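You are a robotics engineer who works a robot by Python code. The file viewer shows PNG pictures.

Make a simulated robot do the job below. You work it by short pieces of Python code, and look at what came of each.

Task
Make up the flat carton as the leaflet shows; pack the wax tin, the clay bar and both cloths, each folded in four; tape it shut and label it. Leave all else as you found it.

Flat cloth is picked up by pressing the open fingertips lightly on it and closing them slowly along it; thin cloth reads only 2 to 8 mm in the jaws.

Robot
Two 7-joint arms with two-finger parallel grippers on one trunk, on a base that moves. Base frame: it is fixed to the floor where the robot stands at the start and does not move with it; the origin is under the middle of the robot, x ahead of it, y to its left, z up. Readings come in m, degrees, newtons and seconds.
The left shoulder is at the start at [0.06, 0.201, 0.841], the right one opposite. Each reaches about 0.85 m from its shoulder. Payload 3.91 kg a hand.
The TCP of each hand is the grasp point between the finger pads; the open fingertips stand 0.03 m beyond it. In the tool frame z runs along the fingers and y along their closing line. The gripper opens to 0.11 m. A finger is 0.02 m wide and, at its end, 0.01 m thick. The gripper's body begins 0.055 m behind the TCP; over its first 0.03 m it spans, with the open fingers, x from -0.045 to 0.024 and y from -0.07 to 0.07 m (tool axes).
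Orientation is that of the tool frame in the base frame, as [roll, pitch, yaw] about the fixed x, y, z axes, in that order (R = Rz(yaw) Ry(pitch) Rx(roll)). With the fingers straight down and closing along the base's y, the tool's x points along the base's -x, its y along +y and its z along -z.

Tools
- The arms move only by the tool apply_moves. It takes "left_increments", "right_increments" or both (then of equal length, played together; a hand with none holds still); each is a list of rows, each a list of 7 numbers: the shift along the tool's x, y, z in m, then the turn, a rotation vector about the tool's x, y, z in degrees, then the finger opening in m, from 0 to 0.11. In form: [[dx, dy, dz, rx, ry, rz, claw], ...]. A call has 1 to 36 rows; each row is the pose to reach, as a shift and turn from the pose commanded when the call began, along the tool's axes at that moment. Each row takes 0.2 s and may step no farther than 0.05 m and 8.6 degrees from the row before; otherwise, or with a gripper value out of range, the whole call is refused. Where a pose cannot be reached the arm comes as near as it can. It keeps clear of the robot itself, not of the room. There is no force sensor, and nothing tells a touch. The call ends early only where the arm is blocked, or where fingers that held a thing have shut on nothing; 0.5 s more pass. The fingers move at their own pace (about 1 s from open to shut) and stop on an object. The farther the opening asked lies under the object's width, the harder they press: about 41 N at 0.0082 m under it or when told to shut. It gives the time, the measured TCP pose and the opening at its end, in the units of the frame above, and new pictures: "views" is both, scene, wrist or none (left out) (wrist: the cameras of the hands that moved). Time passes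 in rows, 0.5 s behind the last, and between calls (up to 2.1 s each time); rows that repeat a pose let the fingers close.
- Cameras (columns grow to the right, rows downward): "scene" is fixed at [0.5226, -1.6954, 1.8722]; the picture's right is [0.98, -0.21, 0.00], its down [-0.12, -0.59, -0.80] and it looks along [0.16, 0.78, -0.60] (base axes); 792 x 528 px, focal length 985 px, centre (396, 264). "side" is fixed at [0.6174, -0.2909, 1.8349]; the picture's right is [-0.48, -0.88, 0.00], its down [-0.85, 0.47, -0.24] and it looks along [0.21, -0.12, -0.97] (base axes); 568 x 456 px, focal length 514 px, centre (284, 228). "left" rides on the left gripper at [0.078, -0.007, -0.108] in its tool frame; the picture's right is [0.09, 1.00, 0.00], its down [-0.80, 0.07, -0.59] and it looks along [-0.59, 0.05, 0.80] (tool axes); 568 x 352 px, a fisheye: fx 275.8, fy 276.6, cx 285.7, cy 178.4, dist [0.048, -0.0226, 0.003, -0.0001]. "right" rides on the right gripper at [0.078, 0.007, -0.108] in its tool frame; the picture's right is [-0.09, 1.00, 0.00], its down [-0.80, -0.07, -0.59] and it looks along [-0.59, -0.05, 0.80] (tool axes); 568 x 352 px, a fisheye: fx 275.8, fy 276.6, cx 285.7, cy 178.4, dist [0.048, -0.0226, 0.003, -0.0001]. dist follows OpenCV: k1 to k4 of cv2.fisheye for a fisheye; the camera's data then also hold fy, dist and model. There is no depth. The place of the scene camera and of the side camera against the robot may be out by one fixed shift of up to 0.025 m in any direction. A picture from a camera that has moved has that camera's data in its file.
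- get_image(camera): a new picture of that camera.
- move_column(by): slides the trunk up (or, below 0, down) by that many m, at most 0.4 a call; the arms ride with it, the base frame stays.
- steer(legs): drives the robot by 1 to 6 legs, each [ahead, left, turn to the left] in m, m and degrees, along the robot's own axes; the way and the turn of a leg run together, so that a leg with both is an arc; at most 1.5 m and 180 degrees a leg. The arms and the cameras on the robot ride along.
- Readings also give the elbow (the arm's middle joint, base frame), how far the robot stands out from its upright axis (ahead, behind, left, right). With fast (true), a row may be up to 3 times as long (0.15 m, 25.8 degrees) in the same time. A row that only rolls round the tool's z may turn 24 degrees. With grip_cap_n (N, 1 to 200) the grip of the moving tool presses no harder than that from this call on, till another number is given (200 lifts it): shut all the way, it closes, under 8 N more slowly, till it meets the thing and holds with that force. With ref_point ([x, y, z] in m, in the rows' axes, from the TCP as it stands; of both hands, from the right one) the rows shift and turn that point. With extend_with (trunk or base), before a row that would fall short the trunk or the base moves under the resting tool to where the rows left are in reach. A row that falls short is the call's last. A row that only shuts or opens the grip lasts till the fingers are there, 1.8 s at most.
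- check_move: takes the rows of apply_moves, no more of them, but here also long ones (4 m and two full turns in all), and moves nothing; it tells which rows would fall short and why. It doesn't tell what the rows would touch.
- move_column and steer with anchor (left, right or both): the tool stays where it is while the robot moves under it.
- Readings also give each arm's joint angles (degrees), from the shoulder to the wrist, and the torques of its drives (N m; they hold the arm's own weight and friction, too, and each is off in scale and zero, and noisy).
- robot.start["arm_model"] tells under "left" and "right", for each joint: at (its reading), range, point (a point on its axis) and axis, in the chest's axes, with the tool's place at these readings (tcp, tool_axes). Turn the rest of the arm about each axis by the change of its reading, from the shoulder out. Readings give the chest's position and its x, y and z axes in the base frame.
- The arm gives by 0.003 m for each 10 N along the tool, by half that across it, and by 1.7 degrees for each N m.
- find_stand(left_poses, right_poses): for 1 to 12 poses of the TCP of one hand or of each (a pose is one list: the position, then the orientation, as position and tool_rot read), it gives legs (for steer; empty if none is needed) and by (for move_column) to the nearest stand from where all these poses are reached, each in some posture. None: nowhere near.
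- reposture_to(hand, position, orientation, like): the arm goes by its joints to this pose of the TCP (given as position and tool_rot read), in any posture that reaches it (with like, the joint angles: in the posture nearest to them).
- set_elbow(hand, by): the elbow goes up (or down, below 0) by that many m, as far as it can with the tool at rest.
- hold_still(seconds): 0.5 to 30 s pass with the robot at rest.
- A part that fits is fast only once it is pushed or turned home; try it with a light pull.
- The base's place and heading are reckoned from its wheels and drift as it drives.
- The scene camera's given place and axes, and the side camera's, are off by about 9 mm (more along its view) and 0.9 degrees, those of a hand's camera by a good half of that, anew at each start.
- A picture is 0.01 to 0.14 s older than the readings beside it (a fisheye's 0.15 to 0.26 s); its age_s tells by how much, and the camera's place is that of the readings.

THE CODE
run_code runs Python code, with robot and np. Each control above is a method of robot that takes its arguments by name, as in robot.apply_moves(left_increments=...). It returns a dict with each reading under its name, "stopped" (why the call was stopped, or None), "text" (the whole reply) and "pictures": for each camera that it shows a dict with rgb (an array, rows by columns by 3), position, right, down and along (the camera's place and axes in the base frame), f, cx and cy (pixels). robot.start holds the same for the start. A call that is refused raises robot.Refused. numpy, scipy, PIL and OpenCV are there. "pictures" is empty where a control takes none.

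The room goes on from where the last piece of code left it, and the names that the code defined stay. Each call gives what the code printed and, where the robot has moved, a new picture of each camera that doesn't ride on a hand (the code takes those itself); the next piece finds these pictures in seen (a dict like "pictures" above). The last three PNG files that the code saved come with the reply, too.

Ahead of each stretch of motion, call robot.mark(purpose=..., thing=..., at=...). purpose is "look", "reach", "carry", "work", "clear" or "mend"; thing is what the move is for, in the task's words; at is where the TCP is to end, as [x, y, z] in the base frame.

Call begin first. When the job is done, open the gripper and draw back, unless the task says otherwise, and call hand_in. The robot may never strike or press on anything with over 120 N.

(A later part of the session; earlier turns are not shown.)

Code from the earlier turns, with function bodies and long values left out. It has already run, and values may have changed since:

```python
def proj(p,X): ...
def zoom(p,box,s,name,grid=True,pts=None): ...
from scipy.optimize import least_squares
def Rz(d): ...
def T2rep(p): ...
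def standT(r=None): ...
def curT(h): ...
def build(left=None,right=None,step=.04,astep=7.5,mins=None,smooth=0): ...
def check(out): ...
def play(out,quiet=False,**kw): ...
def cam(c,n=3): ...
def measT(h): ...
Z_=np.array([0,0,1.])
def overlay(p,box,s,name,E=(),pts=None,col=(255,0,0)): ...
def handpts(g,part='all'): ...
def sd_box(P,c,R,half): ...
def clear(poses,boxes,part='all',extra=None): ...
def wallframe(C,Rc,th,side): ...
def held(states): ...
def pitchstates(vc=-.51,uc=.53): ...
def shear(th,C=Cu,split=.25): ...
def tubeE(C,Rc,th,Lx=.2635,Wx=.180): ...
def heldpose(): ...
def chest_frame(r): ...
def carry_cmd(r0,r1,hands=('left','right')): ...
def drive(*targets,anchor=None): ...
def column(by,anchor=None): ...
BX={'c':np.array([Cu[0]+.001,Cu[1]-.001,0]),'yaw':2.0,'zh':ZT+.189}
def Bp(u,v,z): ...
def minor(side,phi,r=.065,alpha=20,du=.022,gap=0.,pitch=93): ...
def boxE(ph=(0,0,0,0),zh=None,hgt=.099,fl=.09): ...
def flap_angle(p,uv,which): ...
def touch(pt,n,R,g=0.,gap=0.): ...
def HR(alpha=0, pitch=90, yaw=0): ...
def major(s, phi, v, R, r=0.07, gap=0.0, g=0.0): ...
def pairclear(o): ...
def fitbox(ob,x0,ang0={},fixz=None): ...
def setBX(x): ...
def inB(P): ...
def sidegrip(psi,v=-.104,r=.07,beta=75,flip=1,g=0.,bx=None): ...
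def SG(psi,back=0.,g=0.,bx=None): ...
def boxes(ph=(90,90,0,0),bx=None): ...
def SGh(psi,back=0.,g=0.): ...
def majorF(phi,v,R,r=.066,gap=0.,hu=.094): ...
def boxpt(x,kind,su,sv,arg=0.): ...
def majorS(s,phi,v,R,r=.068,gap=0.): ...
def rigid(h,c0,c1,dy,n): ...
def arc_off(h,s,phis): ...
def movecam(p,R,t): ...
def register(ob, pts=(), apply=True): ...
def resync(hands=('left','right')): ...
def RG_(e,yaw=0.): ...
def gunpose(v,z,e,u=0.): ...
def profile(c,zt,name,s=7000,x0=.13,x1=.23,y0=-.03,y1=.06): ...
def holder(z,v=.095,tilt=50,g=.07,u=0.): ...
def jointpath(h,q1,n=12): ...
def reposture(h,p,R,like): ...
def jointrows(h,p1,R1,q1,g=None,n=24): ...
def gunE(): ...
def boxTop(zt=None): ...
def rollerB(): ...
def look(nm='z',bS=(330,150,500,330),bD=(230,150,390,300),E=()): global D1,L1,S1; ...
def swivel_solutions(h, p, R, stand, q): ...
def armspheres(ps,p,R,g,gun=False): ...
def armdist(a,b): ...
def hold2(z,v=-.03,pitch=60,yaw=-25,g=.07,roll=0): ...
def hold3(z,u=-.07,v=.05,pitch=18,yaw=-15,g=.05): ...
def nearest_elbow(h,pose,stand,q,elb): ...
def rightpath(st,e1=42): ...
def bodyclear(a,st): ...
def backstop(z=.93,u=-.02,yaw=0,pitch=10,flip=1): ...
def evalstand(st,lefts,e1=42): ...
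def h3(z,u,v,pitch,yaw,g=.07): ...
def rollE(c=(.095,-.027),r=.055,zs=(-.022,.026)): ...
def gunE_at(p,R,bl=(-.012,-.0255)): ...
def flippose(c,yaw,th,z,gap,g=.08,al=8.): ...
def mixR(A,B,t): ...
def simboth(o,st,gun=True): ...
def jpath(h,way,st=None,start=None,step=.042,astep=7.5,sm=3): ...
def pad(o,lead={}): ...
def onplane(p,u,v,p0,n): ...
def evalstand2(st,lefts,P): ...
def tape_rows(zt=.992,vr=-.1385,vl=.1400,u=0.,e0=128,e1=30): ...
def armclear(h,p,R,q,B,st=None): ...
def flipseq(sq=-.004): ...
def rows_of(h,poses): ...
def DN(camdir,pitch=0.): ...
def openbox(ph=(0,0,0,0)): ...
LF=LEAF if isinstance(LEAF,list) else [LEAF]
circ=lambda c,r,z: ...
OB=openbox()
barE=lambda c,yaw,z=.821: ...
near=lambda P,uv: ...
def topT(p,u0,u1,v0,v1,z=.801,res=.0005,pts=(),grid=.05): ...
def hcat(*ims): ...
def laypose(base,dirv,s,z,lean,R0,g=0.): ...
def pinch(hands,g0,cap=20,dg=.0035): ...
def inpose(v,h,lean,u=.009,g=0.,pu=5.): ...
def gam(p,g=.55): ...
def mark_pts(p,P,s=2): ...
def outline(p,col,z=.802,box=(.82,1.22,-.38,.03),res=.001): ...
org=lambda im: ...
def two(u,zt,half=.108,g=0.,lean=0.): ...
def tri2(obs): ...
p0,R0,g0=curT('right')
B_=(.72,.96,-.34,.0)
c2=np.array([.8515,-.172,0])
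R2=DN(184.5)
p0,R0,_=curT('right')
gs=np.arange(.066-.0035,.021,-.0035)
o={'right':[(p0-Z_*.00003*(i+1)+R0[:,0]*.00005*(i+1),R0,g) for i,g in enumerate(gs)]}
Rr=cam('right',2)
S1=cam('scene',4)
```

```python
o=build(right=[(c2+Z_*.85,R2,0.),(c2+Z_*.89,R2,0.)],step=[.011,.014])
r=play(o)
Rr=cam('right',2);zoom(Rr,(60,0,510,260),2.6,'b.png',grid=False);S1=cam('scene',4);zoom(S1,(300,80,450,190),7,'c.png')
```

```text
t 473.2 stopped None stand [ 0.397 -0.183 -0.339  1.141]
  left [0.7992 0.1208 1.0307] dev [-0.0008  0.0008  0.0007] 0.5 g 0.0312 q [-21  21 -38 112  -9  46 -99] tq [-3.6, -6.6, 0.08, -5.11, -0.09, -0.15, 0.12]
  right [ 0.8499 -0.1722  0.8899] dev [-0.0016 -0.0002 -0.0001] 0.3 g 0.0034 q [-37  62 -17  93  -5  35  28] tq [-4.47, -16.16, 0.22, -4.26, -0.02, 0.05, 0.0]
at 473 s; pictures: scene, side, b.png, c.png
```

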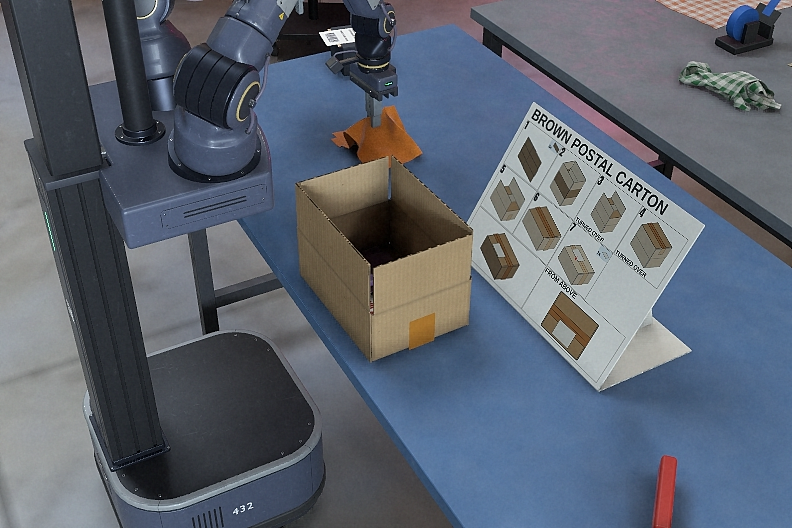

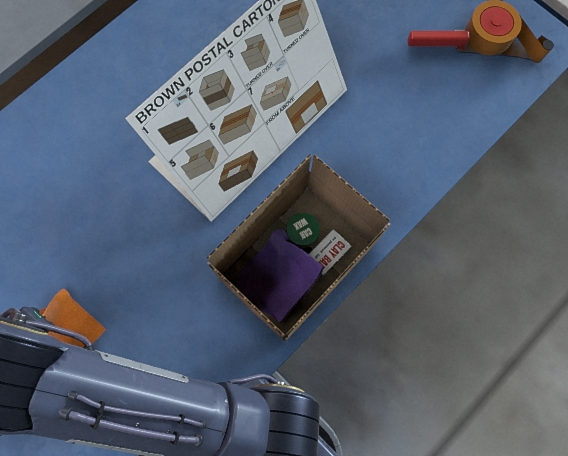

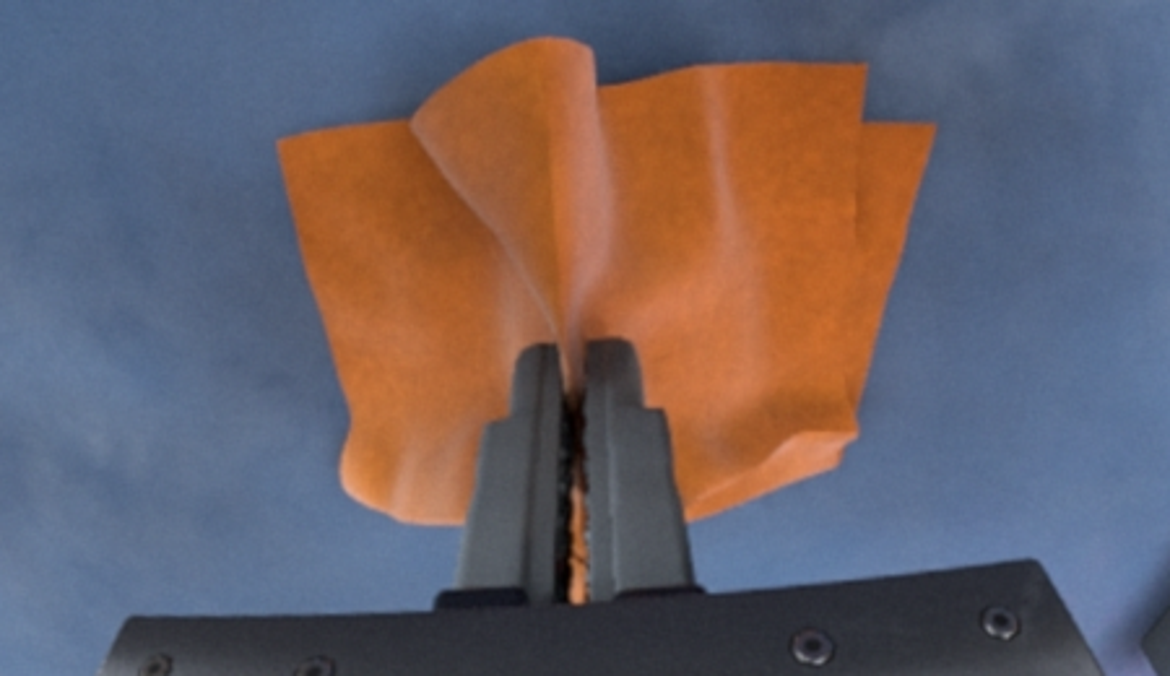

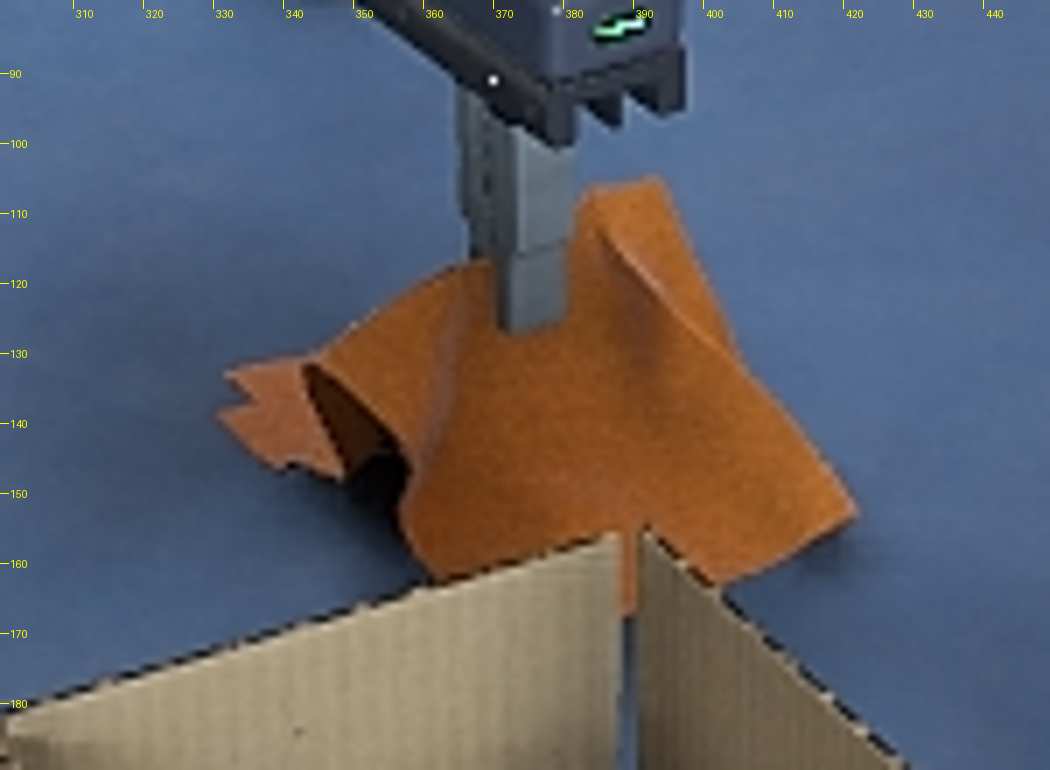

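```python
o=build(right=[(c2+Z_*.985,R2,0.)],step=.016)
r=play(o)
Rr=cam('right',2);zoom(Rr,(140,0,440,240),3.2,'b.png',grid=False);S1=cam('scene',4);zoom(S1,(310,40,450,180),6.5,'c.png')
L1=cam('left',2);zoom(L1,(0,0,568,352),2,'a.png',grid=False)
```

```text
t 474.9 stopped None stand [ 0.397 -0.183 -0.339  1.141]
  left [0.799  0.1207 1.0307] dev [-0.001   0.0007  0.0007] 0.5 g 0.0312 q [-21  21 -38 112  -9  46 -99] tq [-3.81, -6.19, 0.03, -5.26, -0.09, -0.11, 0.12]
  right [ 0.8498 -0.1722  0.9856] dev [-0.0017 -0.0002  0.0006] 0.3 g 0.0034 q [-41  51 -17  93  -6  48  28] tq [-4.04, -14.1, 0.58, -5.5, -0.02, 0.1, -0.01]
at 475 s; pictures: scene, side, b.png, c.png, a.png
```

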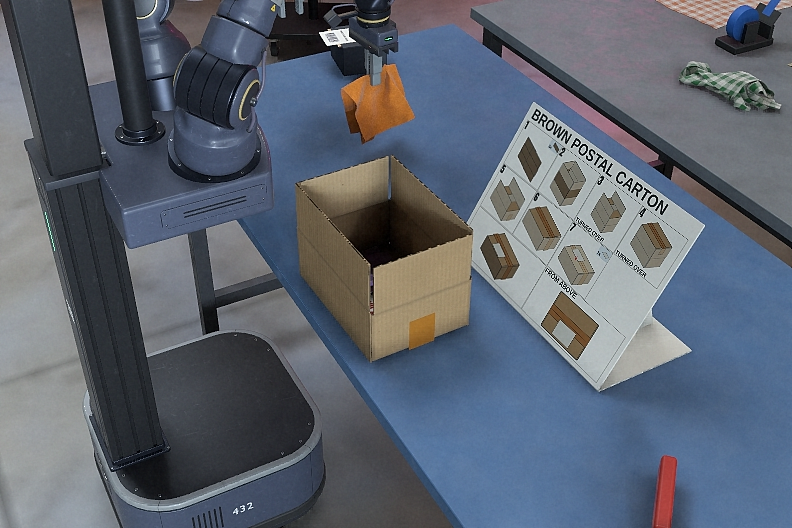

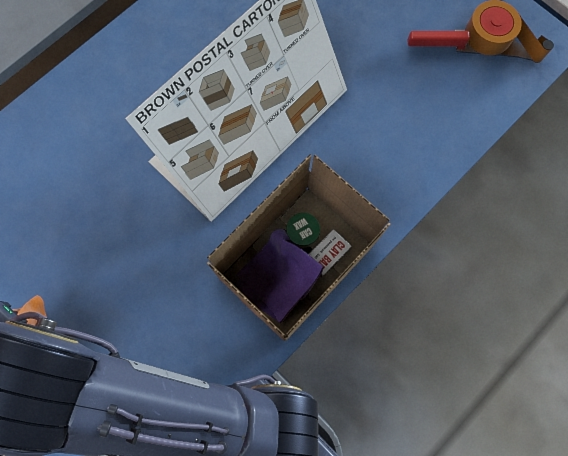

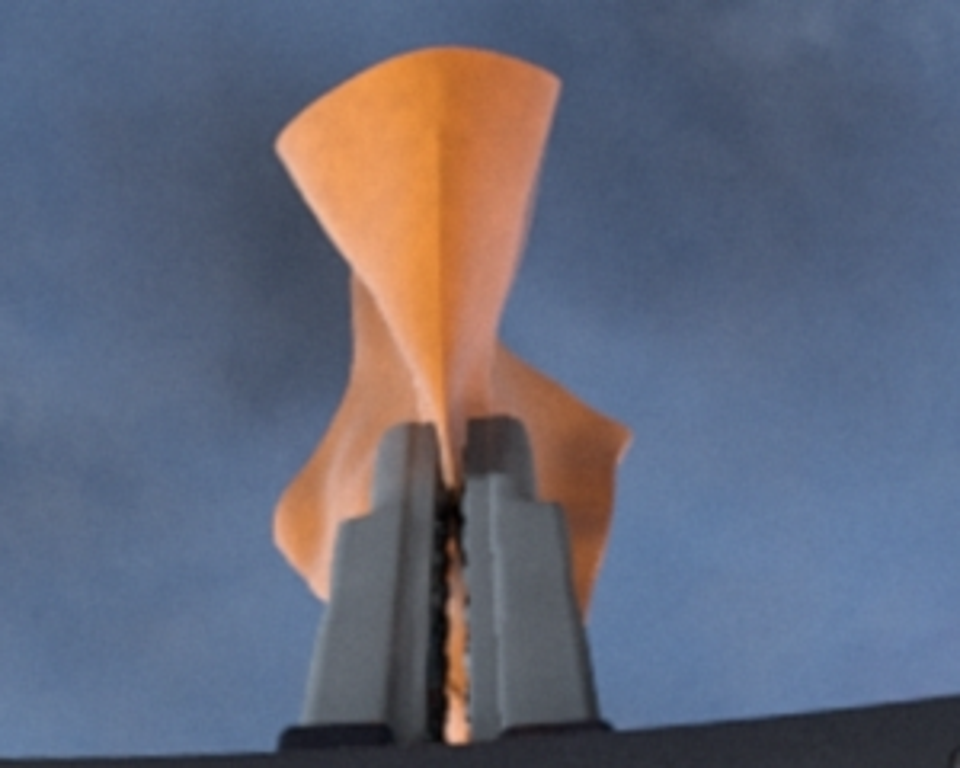

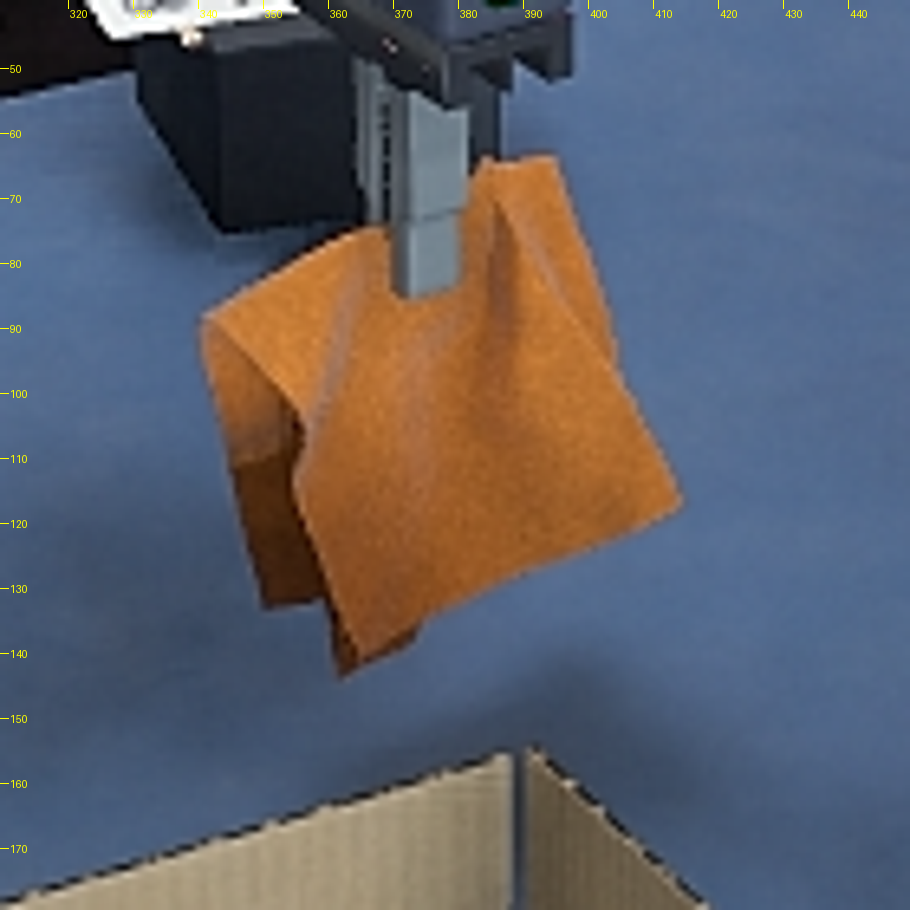

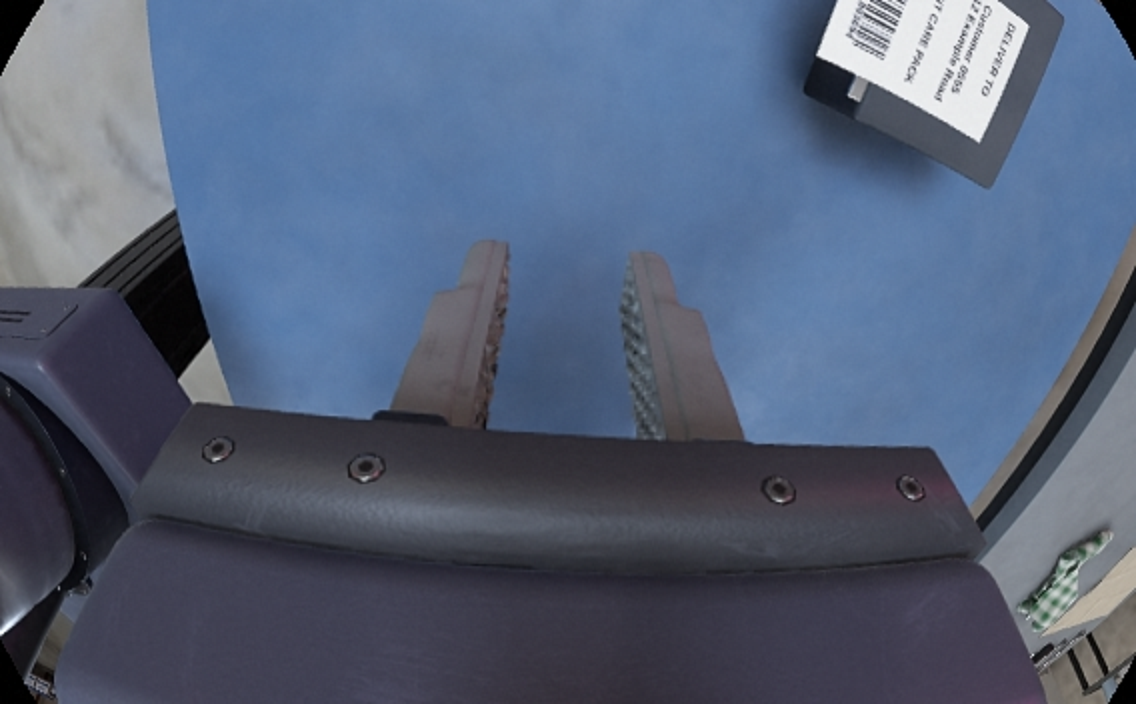

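```python
Rr=cam('right',3);S1=cam('scene',4)
p,R=measT('right')[:2];tip=p+R[:,2]*.03;Y=Rz(4.5)
def tri2(obs,x0=(.85,-.17,.9)):
    s=least_squares(lambda X:np.concatenate([proj(p_,X)[0]-np.array(uv) for p_,uv in obs]),np.array(x0))
    return s.x,s.fun.round(1)
for nm,ob in[('far right bottom',[(S1,(414,117)),(Rr,(226,163))]),('hood left',[(S1,(340.5,88.5)),(Rr,(314,25))]),('hood right',[(S1,(355,113)),(Rr,(226,46))])]:
    X,f=tri2(ob);print(nm,(Y.T@(X-tip)).round(3),f)
for nm,uv,dv in[('near bottom R',(362,143.5),-.015),('near bottom L',(350,133),.015),('far top',(395,63.5),0.)]:
    X=onplane(S1,*uv,tip+Y[:,1]*dv,Y[:,1]);print(nm,(Y.T@(X-tip)).round(3))
for pu in(5,8,10,12):
    for u in(0,.004,.009):
        print(pu,u,clear([inpose(v,h,18,u=u,pu=pu) for v,h in[(.112,.16),(.095,.128),(.05,.095),(.025,.07),(.008,.046)]],OB))
```

```text
far right bottom [ 0.057 -0.058 -0.073] [-2.5  2.1 -0.1  1.5]
hood left [-0.064  0.022 -0.005] [-0.4  0.  -0.   0.1]
hood right [-0.053 -0.029 -0.038] [ 2.8 -0.8  0.2 -0.9]
near bottom R [-0.036 -0.015 -0.122]
near bottom L [-0.047  0.015 -0.109]
far top [ 0.053 -0.     0.029]
5 0 [0.008 0.025 0.024 0.004 0.004]
5 0.004 [0.008 0.025 0.025 0.008 0.008]
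5 0.009 [0.008 0.025 0.025 0.013 0.013]
8 0 [0.008 0.025 0.027 0.011 0.011]
8 0.004 [0.008 0.025 0.023 0.015 0.015]
8 0.009 [0.008 0.024 0.018 0.015 0.014]
10 0 [0.008 0.025 0.023 0.017 0.016]
10 0.004 [0.008 0.025 0.019 0.015 0.015]
10 0.009 [0.008 0.021 0.014 0.01  0.01 ]
12 0 [0.008 0.025 0.02  0.014 0.014]
12 0.004 [0.008 0.022 0.016 0.01  0.01 ]
12 0.009 [0.008 0.018 0.011 0.005 0.005]
at 475 s; pictures: none, as the robot has not moved
```

```python
ip=lambda v,h,lean,g=0.,u=.002,pu=10:inpose(v,h,lean,u=u,g=g,pu=pu)
W=[(np.array([.83,-.235,1.11]),R2,0.),(np.array([.76,-.36,1.185]),mixR(R2,ip(.07,.35,6)[1],.4),0.),(np.array([.68,-.49,1.195]),mixR(R2,ip(.07,.35,6)[1],.8),0.),ip(.065,.345,7)]
o=build(right=W,step=[.032,.035,.032,.018],astep=6,smooth=3)
rr=check(o);simboth(o,standT(),gun=False);print(clear(o['right'],OB+LF));print([(round(p[1],2),round(p[2]-.155,3)) for p,R,g in o['right']])
assert 'every row' in rr['text']
robot.mark(purpose='carry',thing='orange cloth',at=list(T2rep(ip(-.018,.05,10)[0])))
r=play(o)
Rr=cam('right',2);S1=cam('scene',3)
def obE():
    a,b=.0915,.1315;c=[(a,b),(a,-b),(-a,-b),(-a,b)]
    return [(Bp(*c[i],.993),Bp(*c[(i+1)%4],.993)) for i in range(4)]
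overlay(Rr,(0,0,568,352),2,'b.png',obE());zoom(S1,(260,20,500,280),4,'c.png')
```

```text
20 rows: every row is in reach
right err 0.0000 mar 25 [[-41.0, 47.0, -18.0, 93.0, -6.0, 51.0, 27.0], [-41.0, 26.0, -20.0, 98.0, -10.0, 66.0, 23.0], [-36.0, 4.0, -23.0, 105.0, -14.0, 80.0, 13.0], [-26.0, -11.0, -29.0, 109.0, -21.0, 89.0, -2.0]] [-17. -13. -34. 108. -23.  90. -14.]
[0.261 0.257 0.256 0.255 0.254 0.249 0.232 0.217 0.205 0.195 0.185 0.177 0.171 0.168 0.168 0.168 0.166 0.165 0.165 0.166]
[(np.float64(-0.18), np.float64(0.855)), (np.float64(-0.2), np.float64(0.88)), (np.float64(-0.21), np.float64(0.905)), (np.float64(-0.22), np.float64(0.929)), (np.float64(-0.24), np.float64(0.95)), (np.float64(-0.26), np.float64(0.969)), (np.float64(-0.29), np.float64(0.985)), (np.float64(-0.31), np.float64(1.0)), (np.float64(-0.34), np.float64(1.013)), (np.float64(-0.36), np.float64(1.024)), (np.float64(-0.39), np.float64(1.03)), (np.float64(-0.41), np.float64(1.034)), (np.float64(-0.44), np.float64(1.036)), (np.float64(-0.46), np.float64(1.037)), (np.float64(-0.48), np.float64(1.038)), (np.float64(-0.5), np.float64(1.036)), (np.float64(-0.52), np.float64(1.034)), (np.float64(-0.53), np.float64(1.031)), (np.float64(-0.54), np.float64(1.027)), (np.float64(-0.56), np.float64(1.024))]
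t 480.3 stopped None stand [ 0.397 -0.183 -0.339  1.141]
  left [0.7991 0.1196 1.031 ] dev [-0.0009 -0.0004  0.001 ] 0.5 g 0.0312 q [-21  21 -38 112  -9  46 -99] tq [-3.77, -6.62, 0.11, -5.2, -0.09, -0.12, 0.12]
  right [ 0.64   -0.5581  1.1786] dev [-0.0021 -0.0011 -0.0007] 0.2 g 0.0034 q [-26 -16 -40 109 -25  91 -11] tq [-0.29, 1.75, 2.96, -6.0, 0.1, 0.29, 0.03]
at 481 s; pictures: scene, side, b.png, c.png
```

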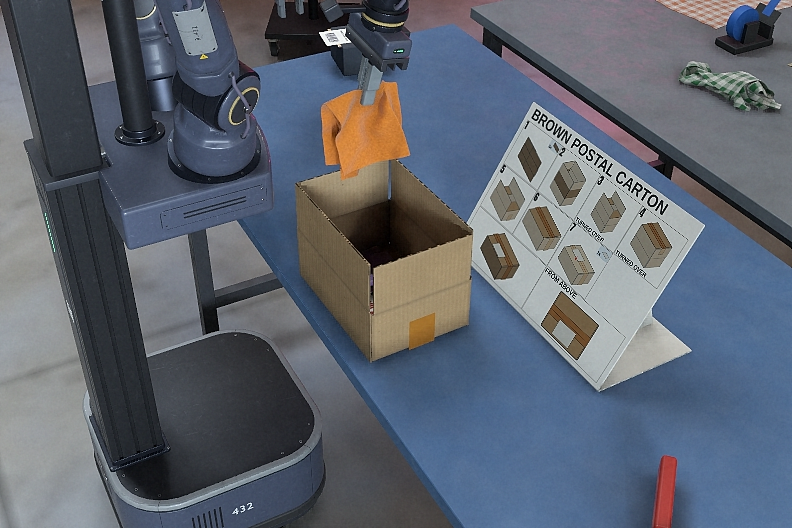

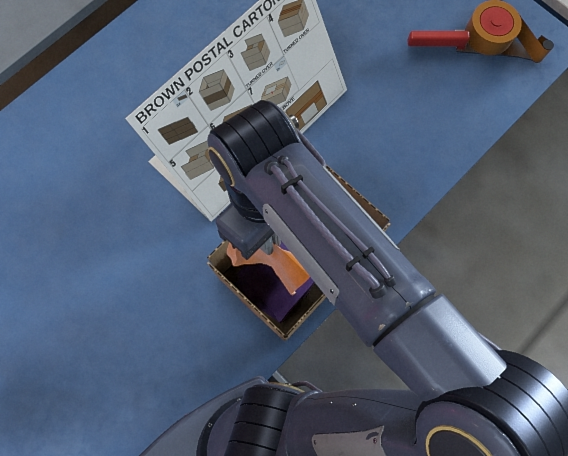

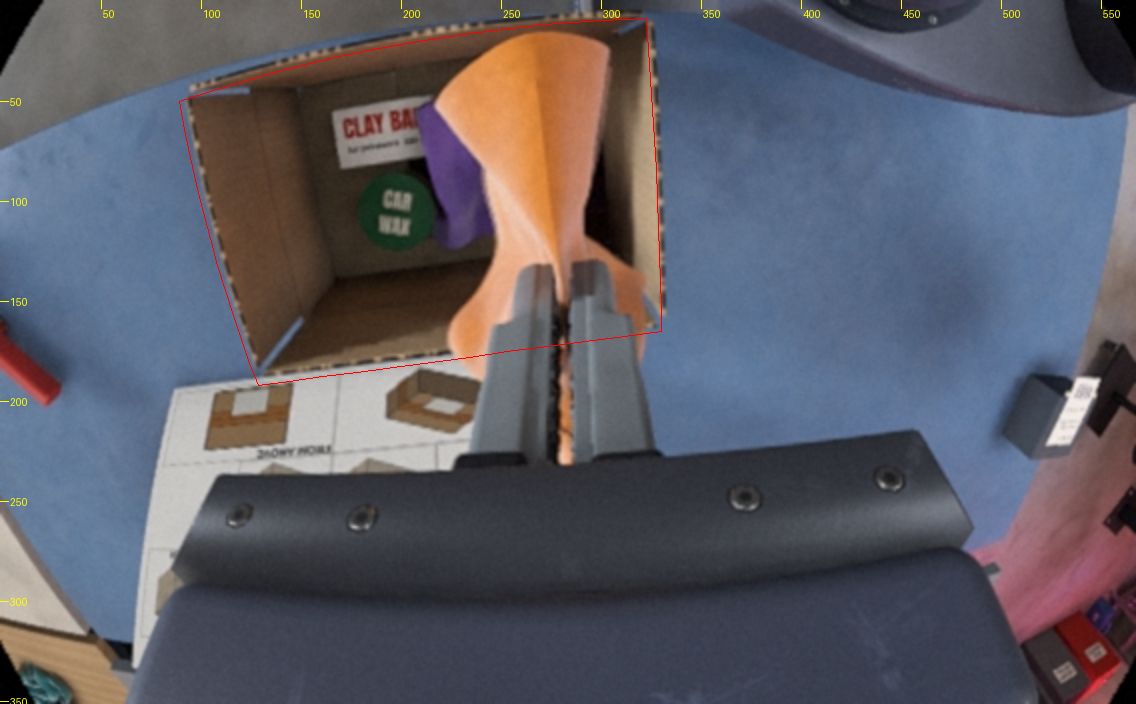

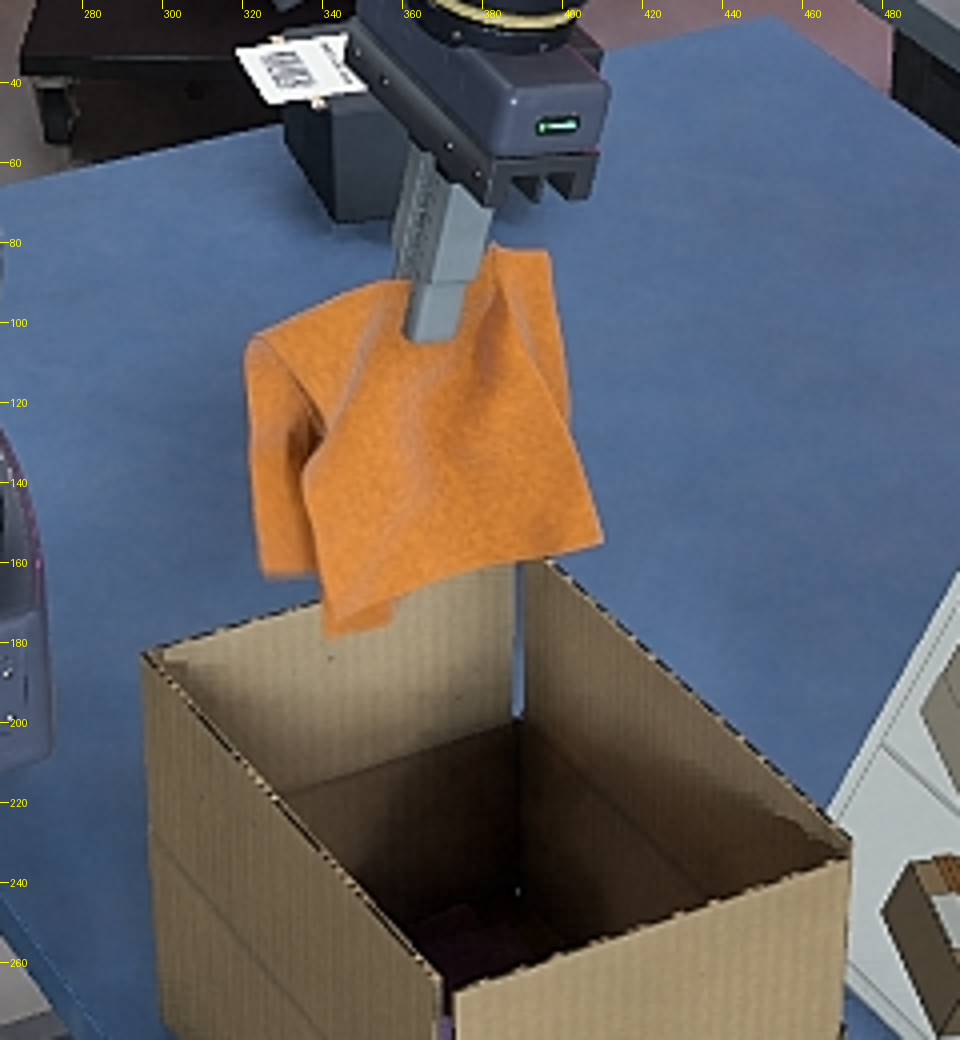

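```python
a,b=.0915,.1315
ob=[(Rr,Bp(-a,-b,.993),(95,45)),(Rr,Bp(a,-b,.993),(130.5,187.5)),(Rr,Bp(a,b,.993),(332.5,161.5))]
register(ob)
Rr=cam('right',3);S1=cam('scene',3)
overlay(Rr,(60,0,400,220),3.2,'b.png',obE())
p,R=measT('right')[:2];tip=p+R[:,2]*.03;Y=Rz(BX['yaw'])
for nm,uv,dv in[('near bottom R',(341,178.5),-.01),('near bottom L',(324.5,163),.02),('far bottom R',(410,154.5),-.025),('hood',(321,105),.025)]:
    X=onplane(S1,*uv,tip+Y[:,1]*dv,Y[:,1]);print(nm,(Y.T@(X-BX['c'])).round(3))
print(Y.T@(tip-BX['c']))
```

```text
drift [ 0.0007 -0.0034] 0.5271722161501537 [-2.  -1.1 -0.   0.6  1.7  1.   0.3]
near bottom R [-0.044  0.048  1.03 ]
near bottom L [-0.058  0.078  1.047]
far bottom R [0.074 0.033 1.048]
hood [-0.057  0.083  1.148]
[0.004  0.0579 1.1493]
at 482 s; pictures: b.png
```

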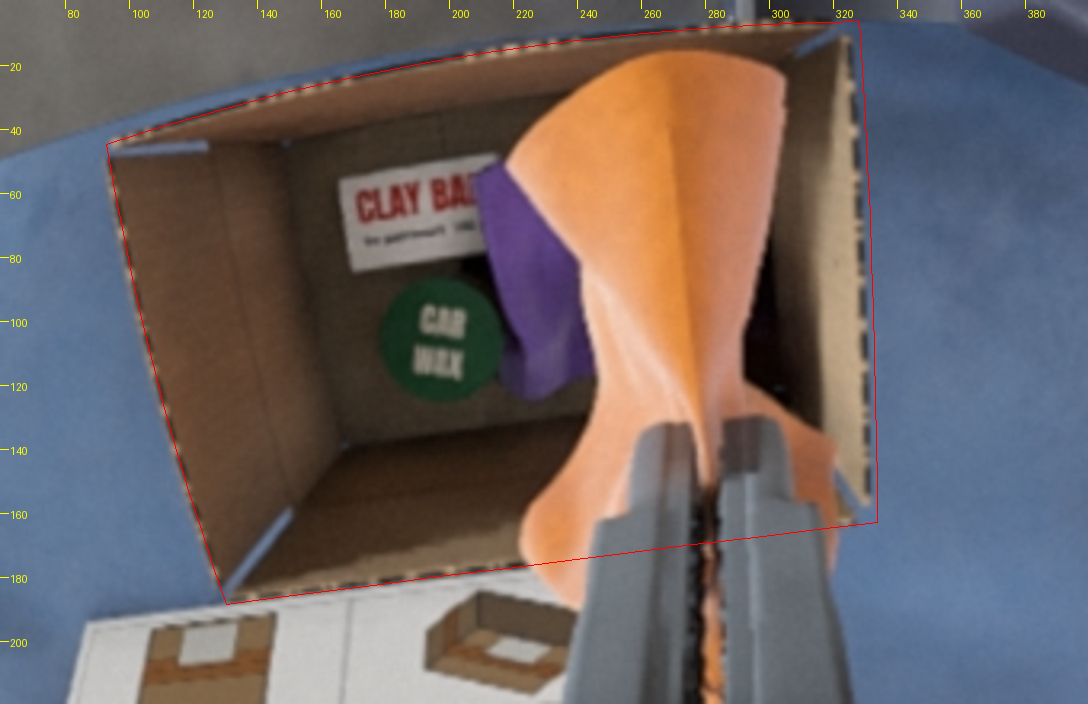

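```python
OB=openbox()
ip=lambda v,h,lean,g=0.,u=.0,pu=10:inpose(v,h,lean,u=u,g=g,pu=pu)
W=[ip(.068,.28,11),ip(.092,.21,17),ip(.11,.165,18),ip(.11,.148,18)]
o=build(right=W,step=[.022,.022,.018,.012],astep=6,smooth=1)
rr=check(o);print(clear(o['right'],OB));assert 'every row' in rr['text']
r=play(o)
Rr=cam('right',3);S1=cam('scene',3);D1=cam('side',3)
zoom(gam(Rr,.7),(0,0,568,352),2,'b.png',grid=False);zoom(gam(S1,.7),(280,120,490,300),4.5,'c.png');zoom(gam(D1,.7),(200,200,360,350),5,'a.png')
```

```text
12 rows: every row is in reach
[0.147 0.126 0.106 0.088 0.07  0.053 0.037 0.023 0.016 0.011 0.01  0.01 ]
t 485.1 stopped None stand [ 0.398 -0.191  0.188  1.141]
  left [0.7971 0.1153 1.031 ] dev [-0.0009 -0.0003  0.001 ] 0.5 g 0.0312 q [-21  21 -38 112  -9  46 -99] tq [-3.83, -6.81, 0.17, -4.83, -0.12, -0.12, 0.12]
  right [ 0.6368 -0.5178  0.98  ] dev [-0.0022 -0.0003 -0.0011] 0.2 g 0.0034 q [-11  19 -56 128   9  48 -52] tq [-2.27, -6.08, -0.34, -2.86, -0.06, 0.44, 0.05]
at 485 s; pictures: scene, side, b.png, c.png, a.png
```

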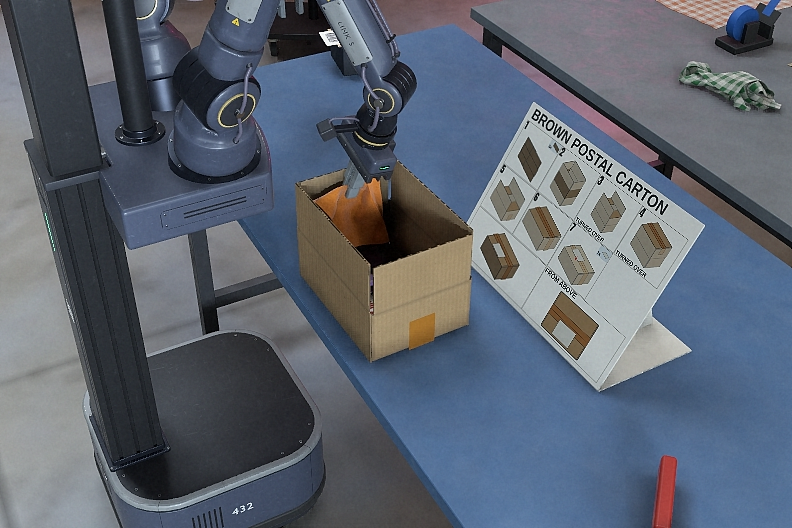

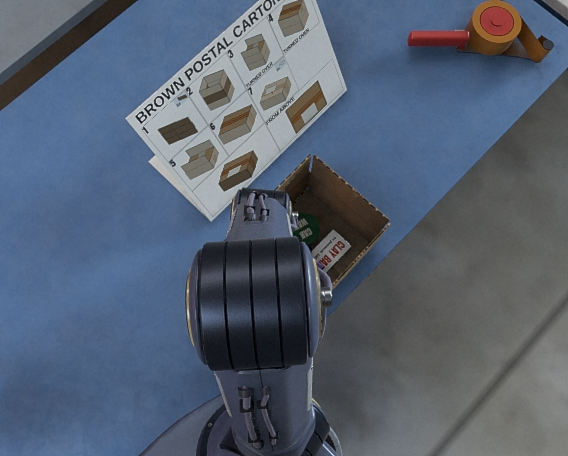

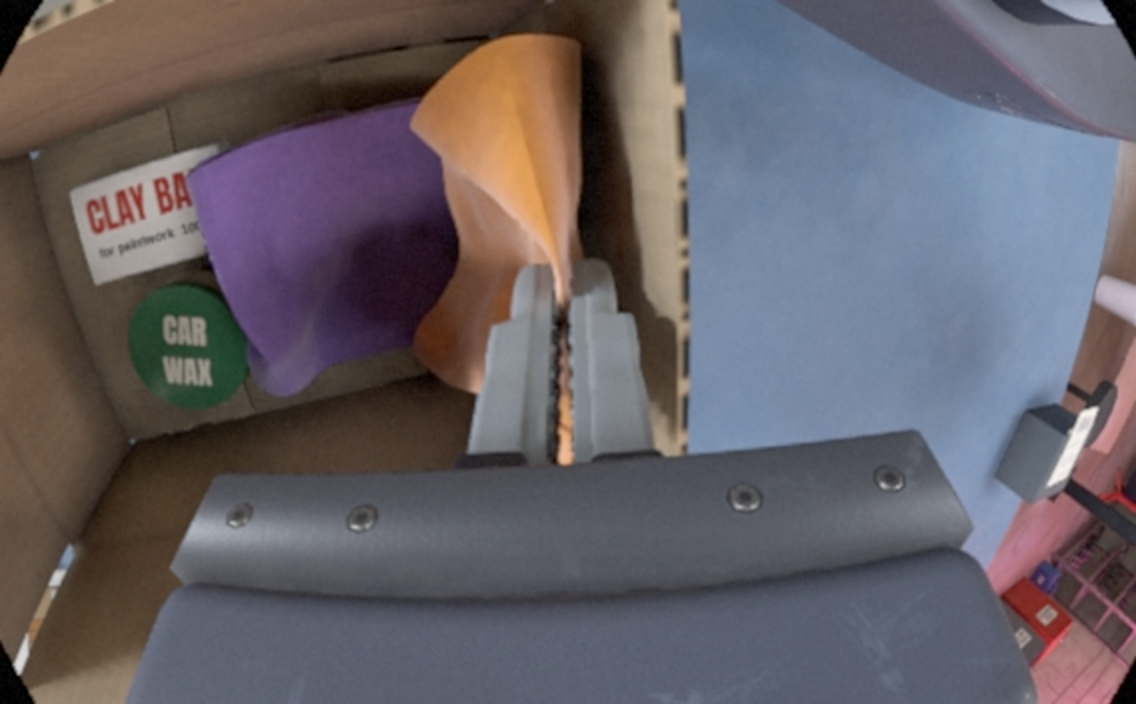

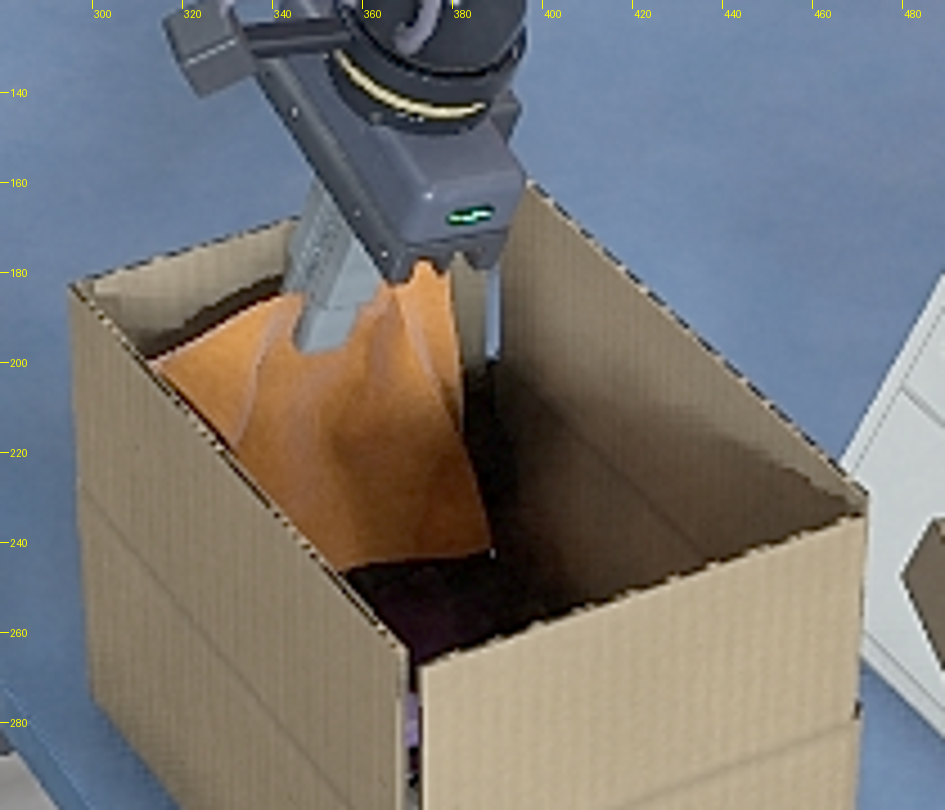

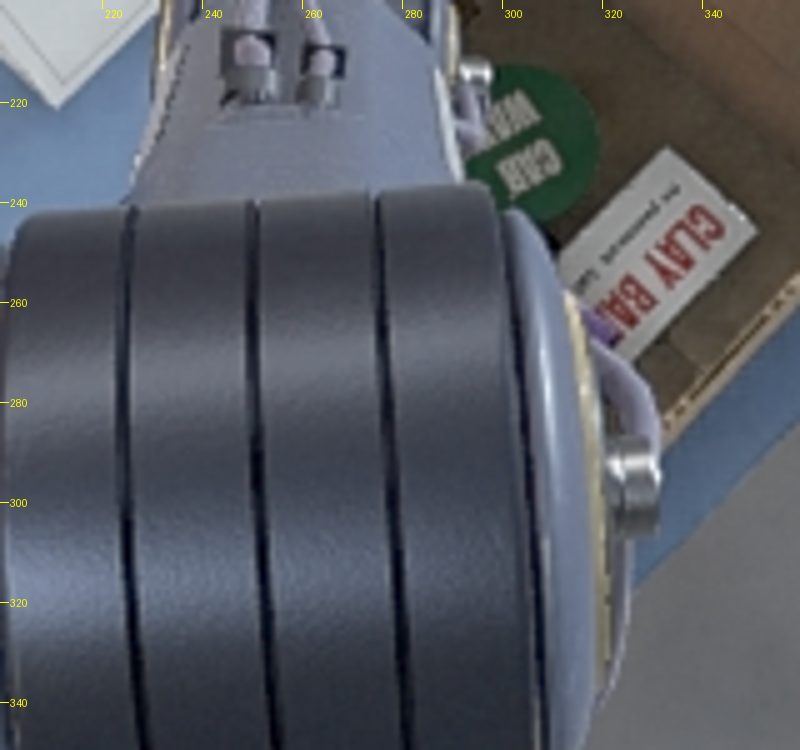

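```python
K=[ip(.11,.137,18),ip(.085,.126,18),ip(.05,.114,17),ip(.018,.093,15),ip(-.004,.07,13),ip(-.018,.052,11)]
o=build(right=K[:4],step=.014)
print(clear(o['right'],OB),clear(K[3:],OB))
r=play(o)
Rr=cam('right',3);S1=cam('scene',3);D1=cam('side',3)
zoom(gam(Rr,.7),(0,0,568,352),2,'b.png',grid=False);zoom(gam(D1,.6),(200,200,360,350),5,'a.png')
```

```text
[0.01  0.022 0.029 0.028 0.028 0.028 0.028 0.025 0.023] [0.023 0.019 0.016]
t 487.4 stopped None stand [ 0.398 -0.191  0.188  1.141]
  left [0.797  0.1151 1.031 ] dev [-0.0009 -0.0005  0.001 ] 0.5 g 0.0312 q [-21  21 -38 112  -9  46 -99] tq [-3.87, -6.95, -0.06, -4.94, -0.12, -0.13, 0.14]
  right [ 0.6395 -0.6084  0.9255] dev [-0.0019 -0.0004 -0.001 ] 0.2 g 0.0034 q [ 12  31 -48 116  16  44 -69] tq [-3.02, -10.59, -1.25, -2.66, -0.08, 0.34, 0.0]
at 487 s; pictures: scene, side, b.png, a.png
```

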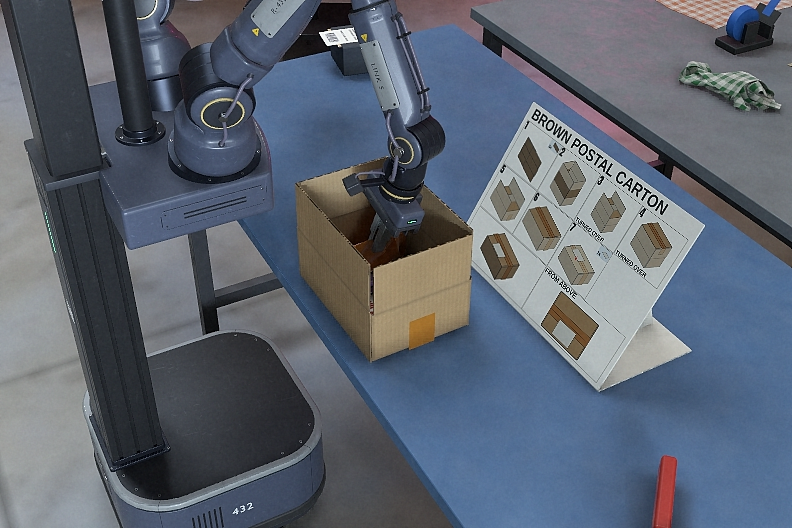

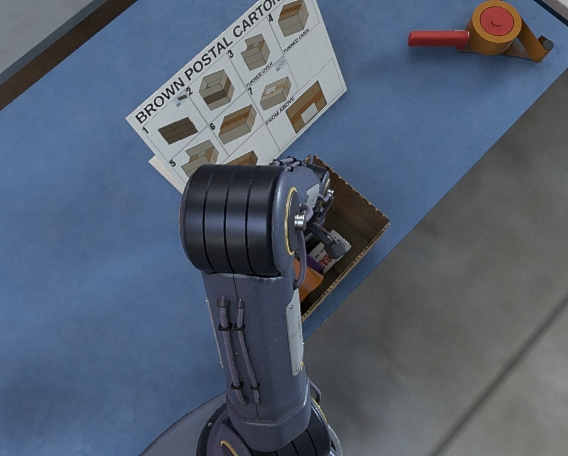

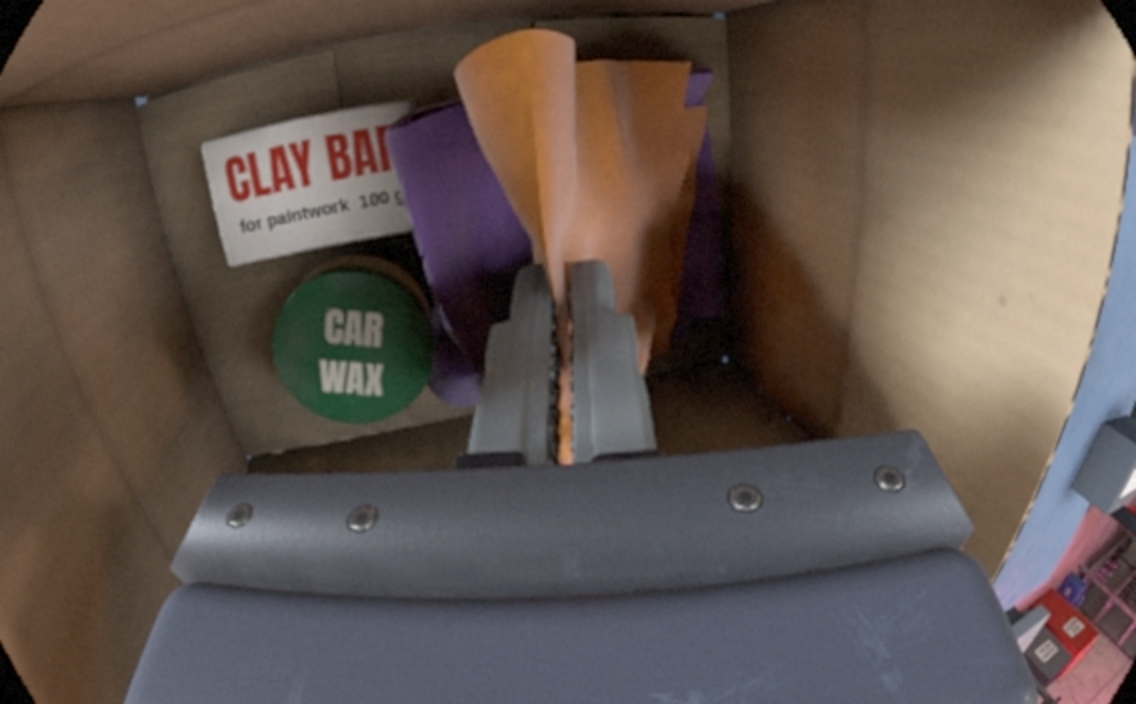

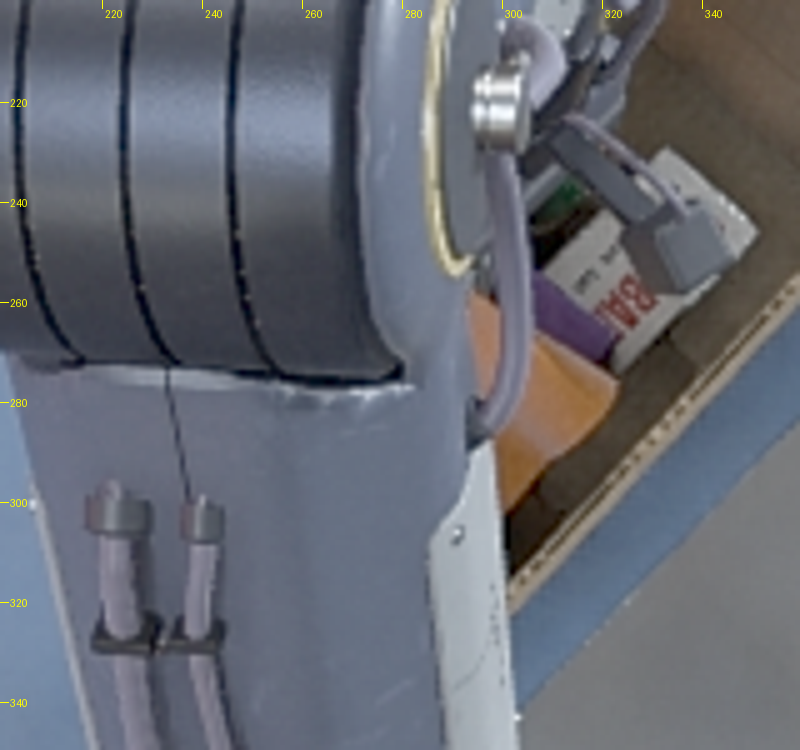

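```python
o=build(right=[ip(-.002,.07,14),ip(-.014,.05,13)],step=.013)
print(clear(o['right'],OB))
r=play(o)
Rr=cam('right',3)
zoom(gam(Rr,.6),(0,0,568,352),2,'b.png',grid=False)
```

```text
[0.023 0.023 0.018 0.016 0.016]
t 489.0 stopped None stand [ 0.398 -0.191  0.188  1.14 ]
  left [0.797  0.1151 1.0311] dev [-0.0009 -0.0005  0.0011] 0.5 g 0.0312 q [-21  21 -38 112  -9  46 -99] tq [-3.85, -6.61, 0.13, -5.11, -0.09, -0.13, 0.13]
  right [ 0.6402 -0.639   0.8828] dev [-0.0021 -0.     -0.001 ] 0.3 g 0.0034 q [ 20  39 -44 111  21  41 -74] tq [-3.32, -13.04, -1.81, -2.33, -0.09, 0.28, 0.05]
at 489 s; pictures: scene, side, b.png
```

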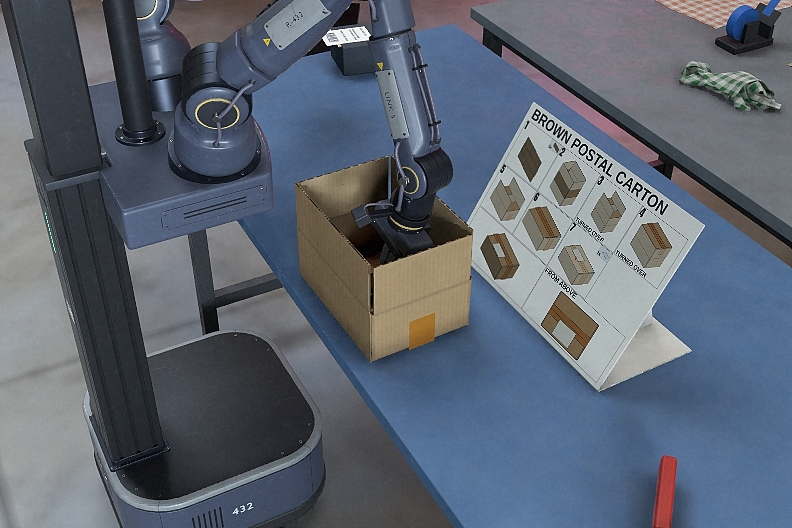

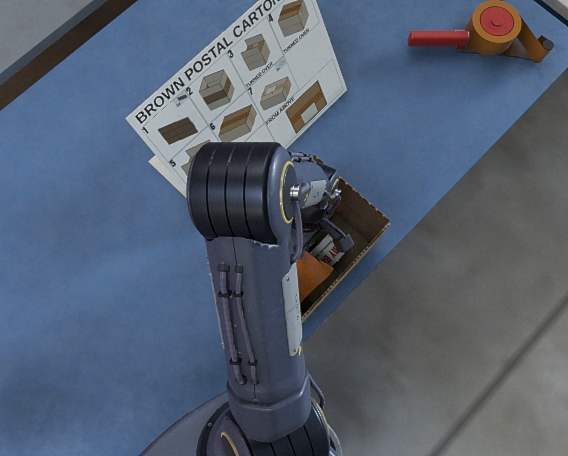

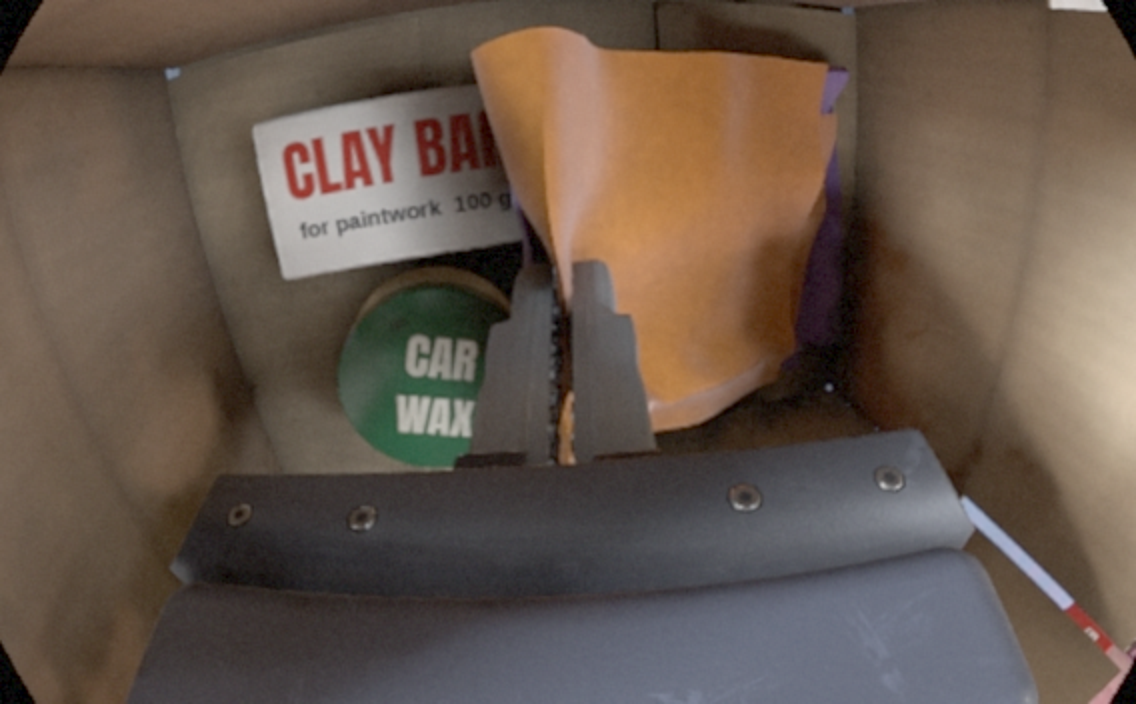

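```python
p0,R0,_=curT('right')
W=[(p0+Rz(BX['yaw'])@np.array([0,-.003,0.]),R0,.022),ip(-.028,.066,8,g=.026),ip(-.024,.12,5,g=.028,pu=8),ip(-.02,.225,0,g=.03,pu=5,u=.004)]
o=build(right=W,step=[.01,.012,.03,.04],mins=[2,1,1,1])
cl=clear(o['right'],OB);print(cl);rr=check(o)
robot.mark(purpose='clear',thing='orange cloth',at=list(T2rep(W[-1][0])))
assert cl.min()>.007 and 'every row' in rr['text']
r=play(o)
Rr=cam('right',4)
zoom(gam(Rr,.6),(120,0,488,252),3,'a.png',grid=False)
topT(gam(Rr,.6),.53,.75,-.77,-.47,z=.828,res=.0003).save('b.png')
```

```text
[0.014 0.013 0.013 0.014 0.023 0.03  0.055 0.077 0.084]
9 rows: every row is in reach
t 491.5 stopped None stand [ 0.398 -0.191  0.188  1.141]
  left [0.7975 0.1153 1.0307] dev [-0.0005 -0.0004  0.0007] 0.5 g 0.0312 q [-21  22 -38 112  -9  46 -99] tq [-3.78, -7.29, 0.03, -5.06, -0.11, -0.13, 0.13]
  right [ 0.6419 -0.6384  1.0583] dev [-0.0018 -0.     -0.0016] 0.2 g 0.0283 q [-39  -4 -80 117 -27  57 -28] tq [-0.28, 2.98, 1.59, -5.6, 0.0, 0.2, -0.03]
at 491 s; pictures: scene, side, a.png, b.png
```

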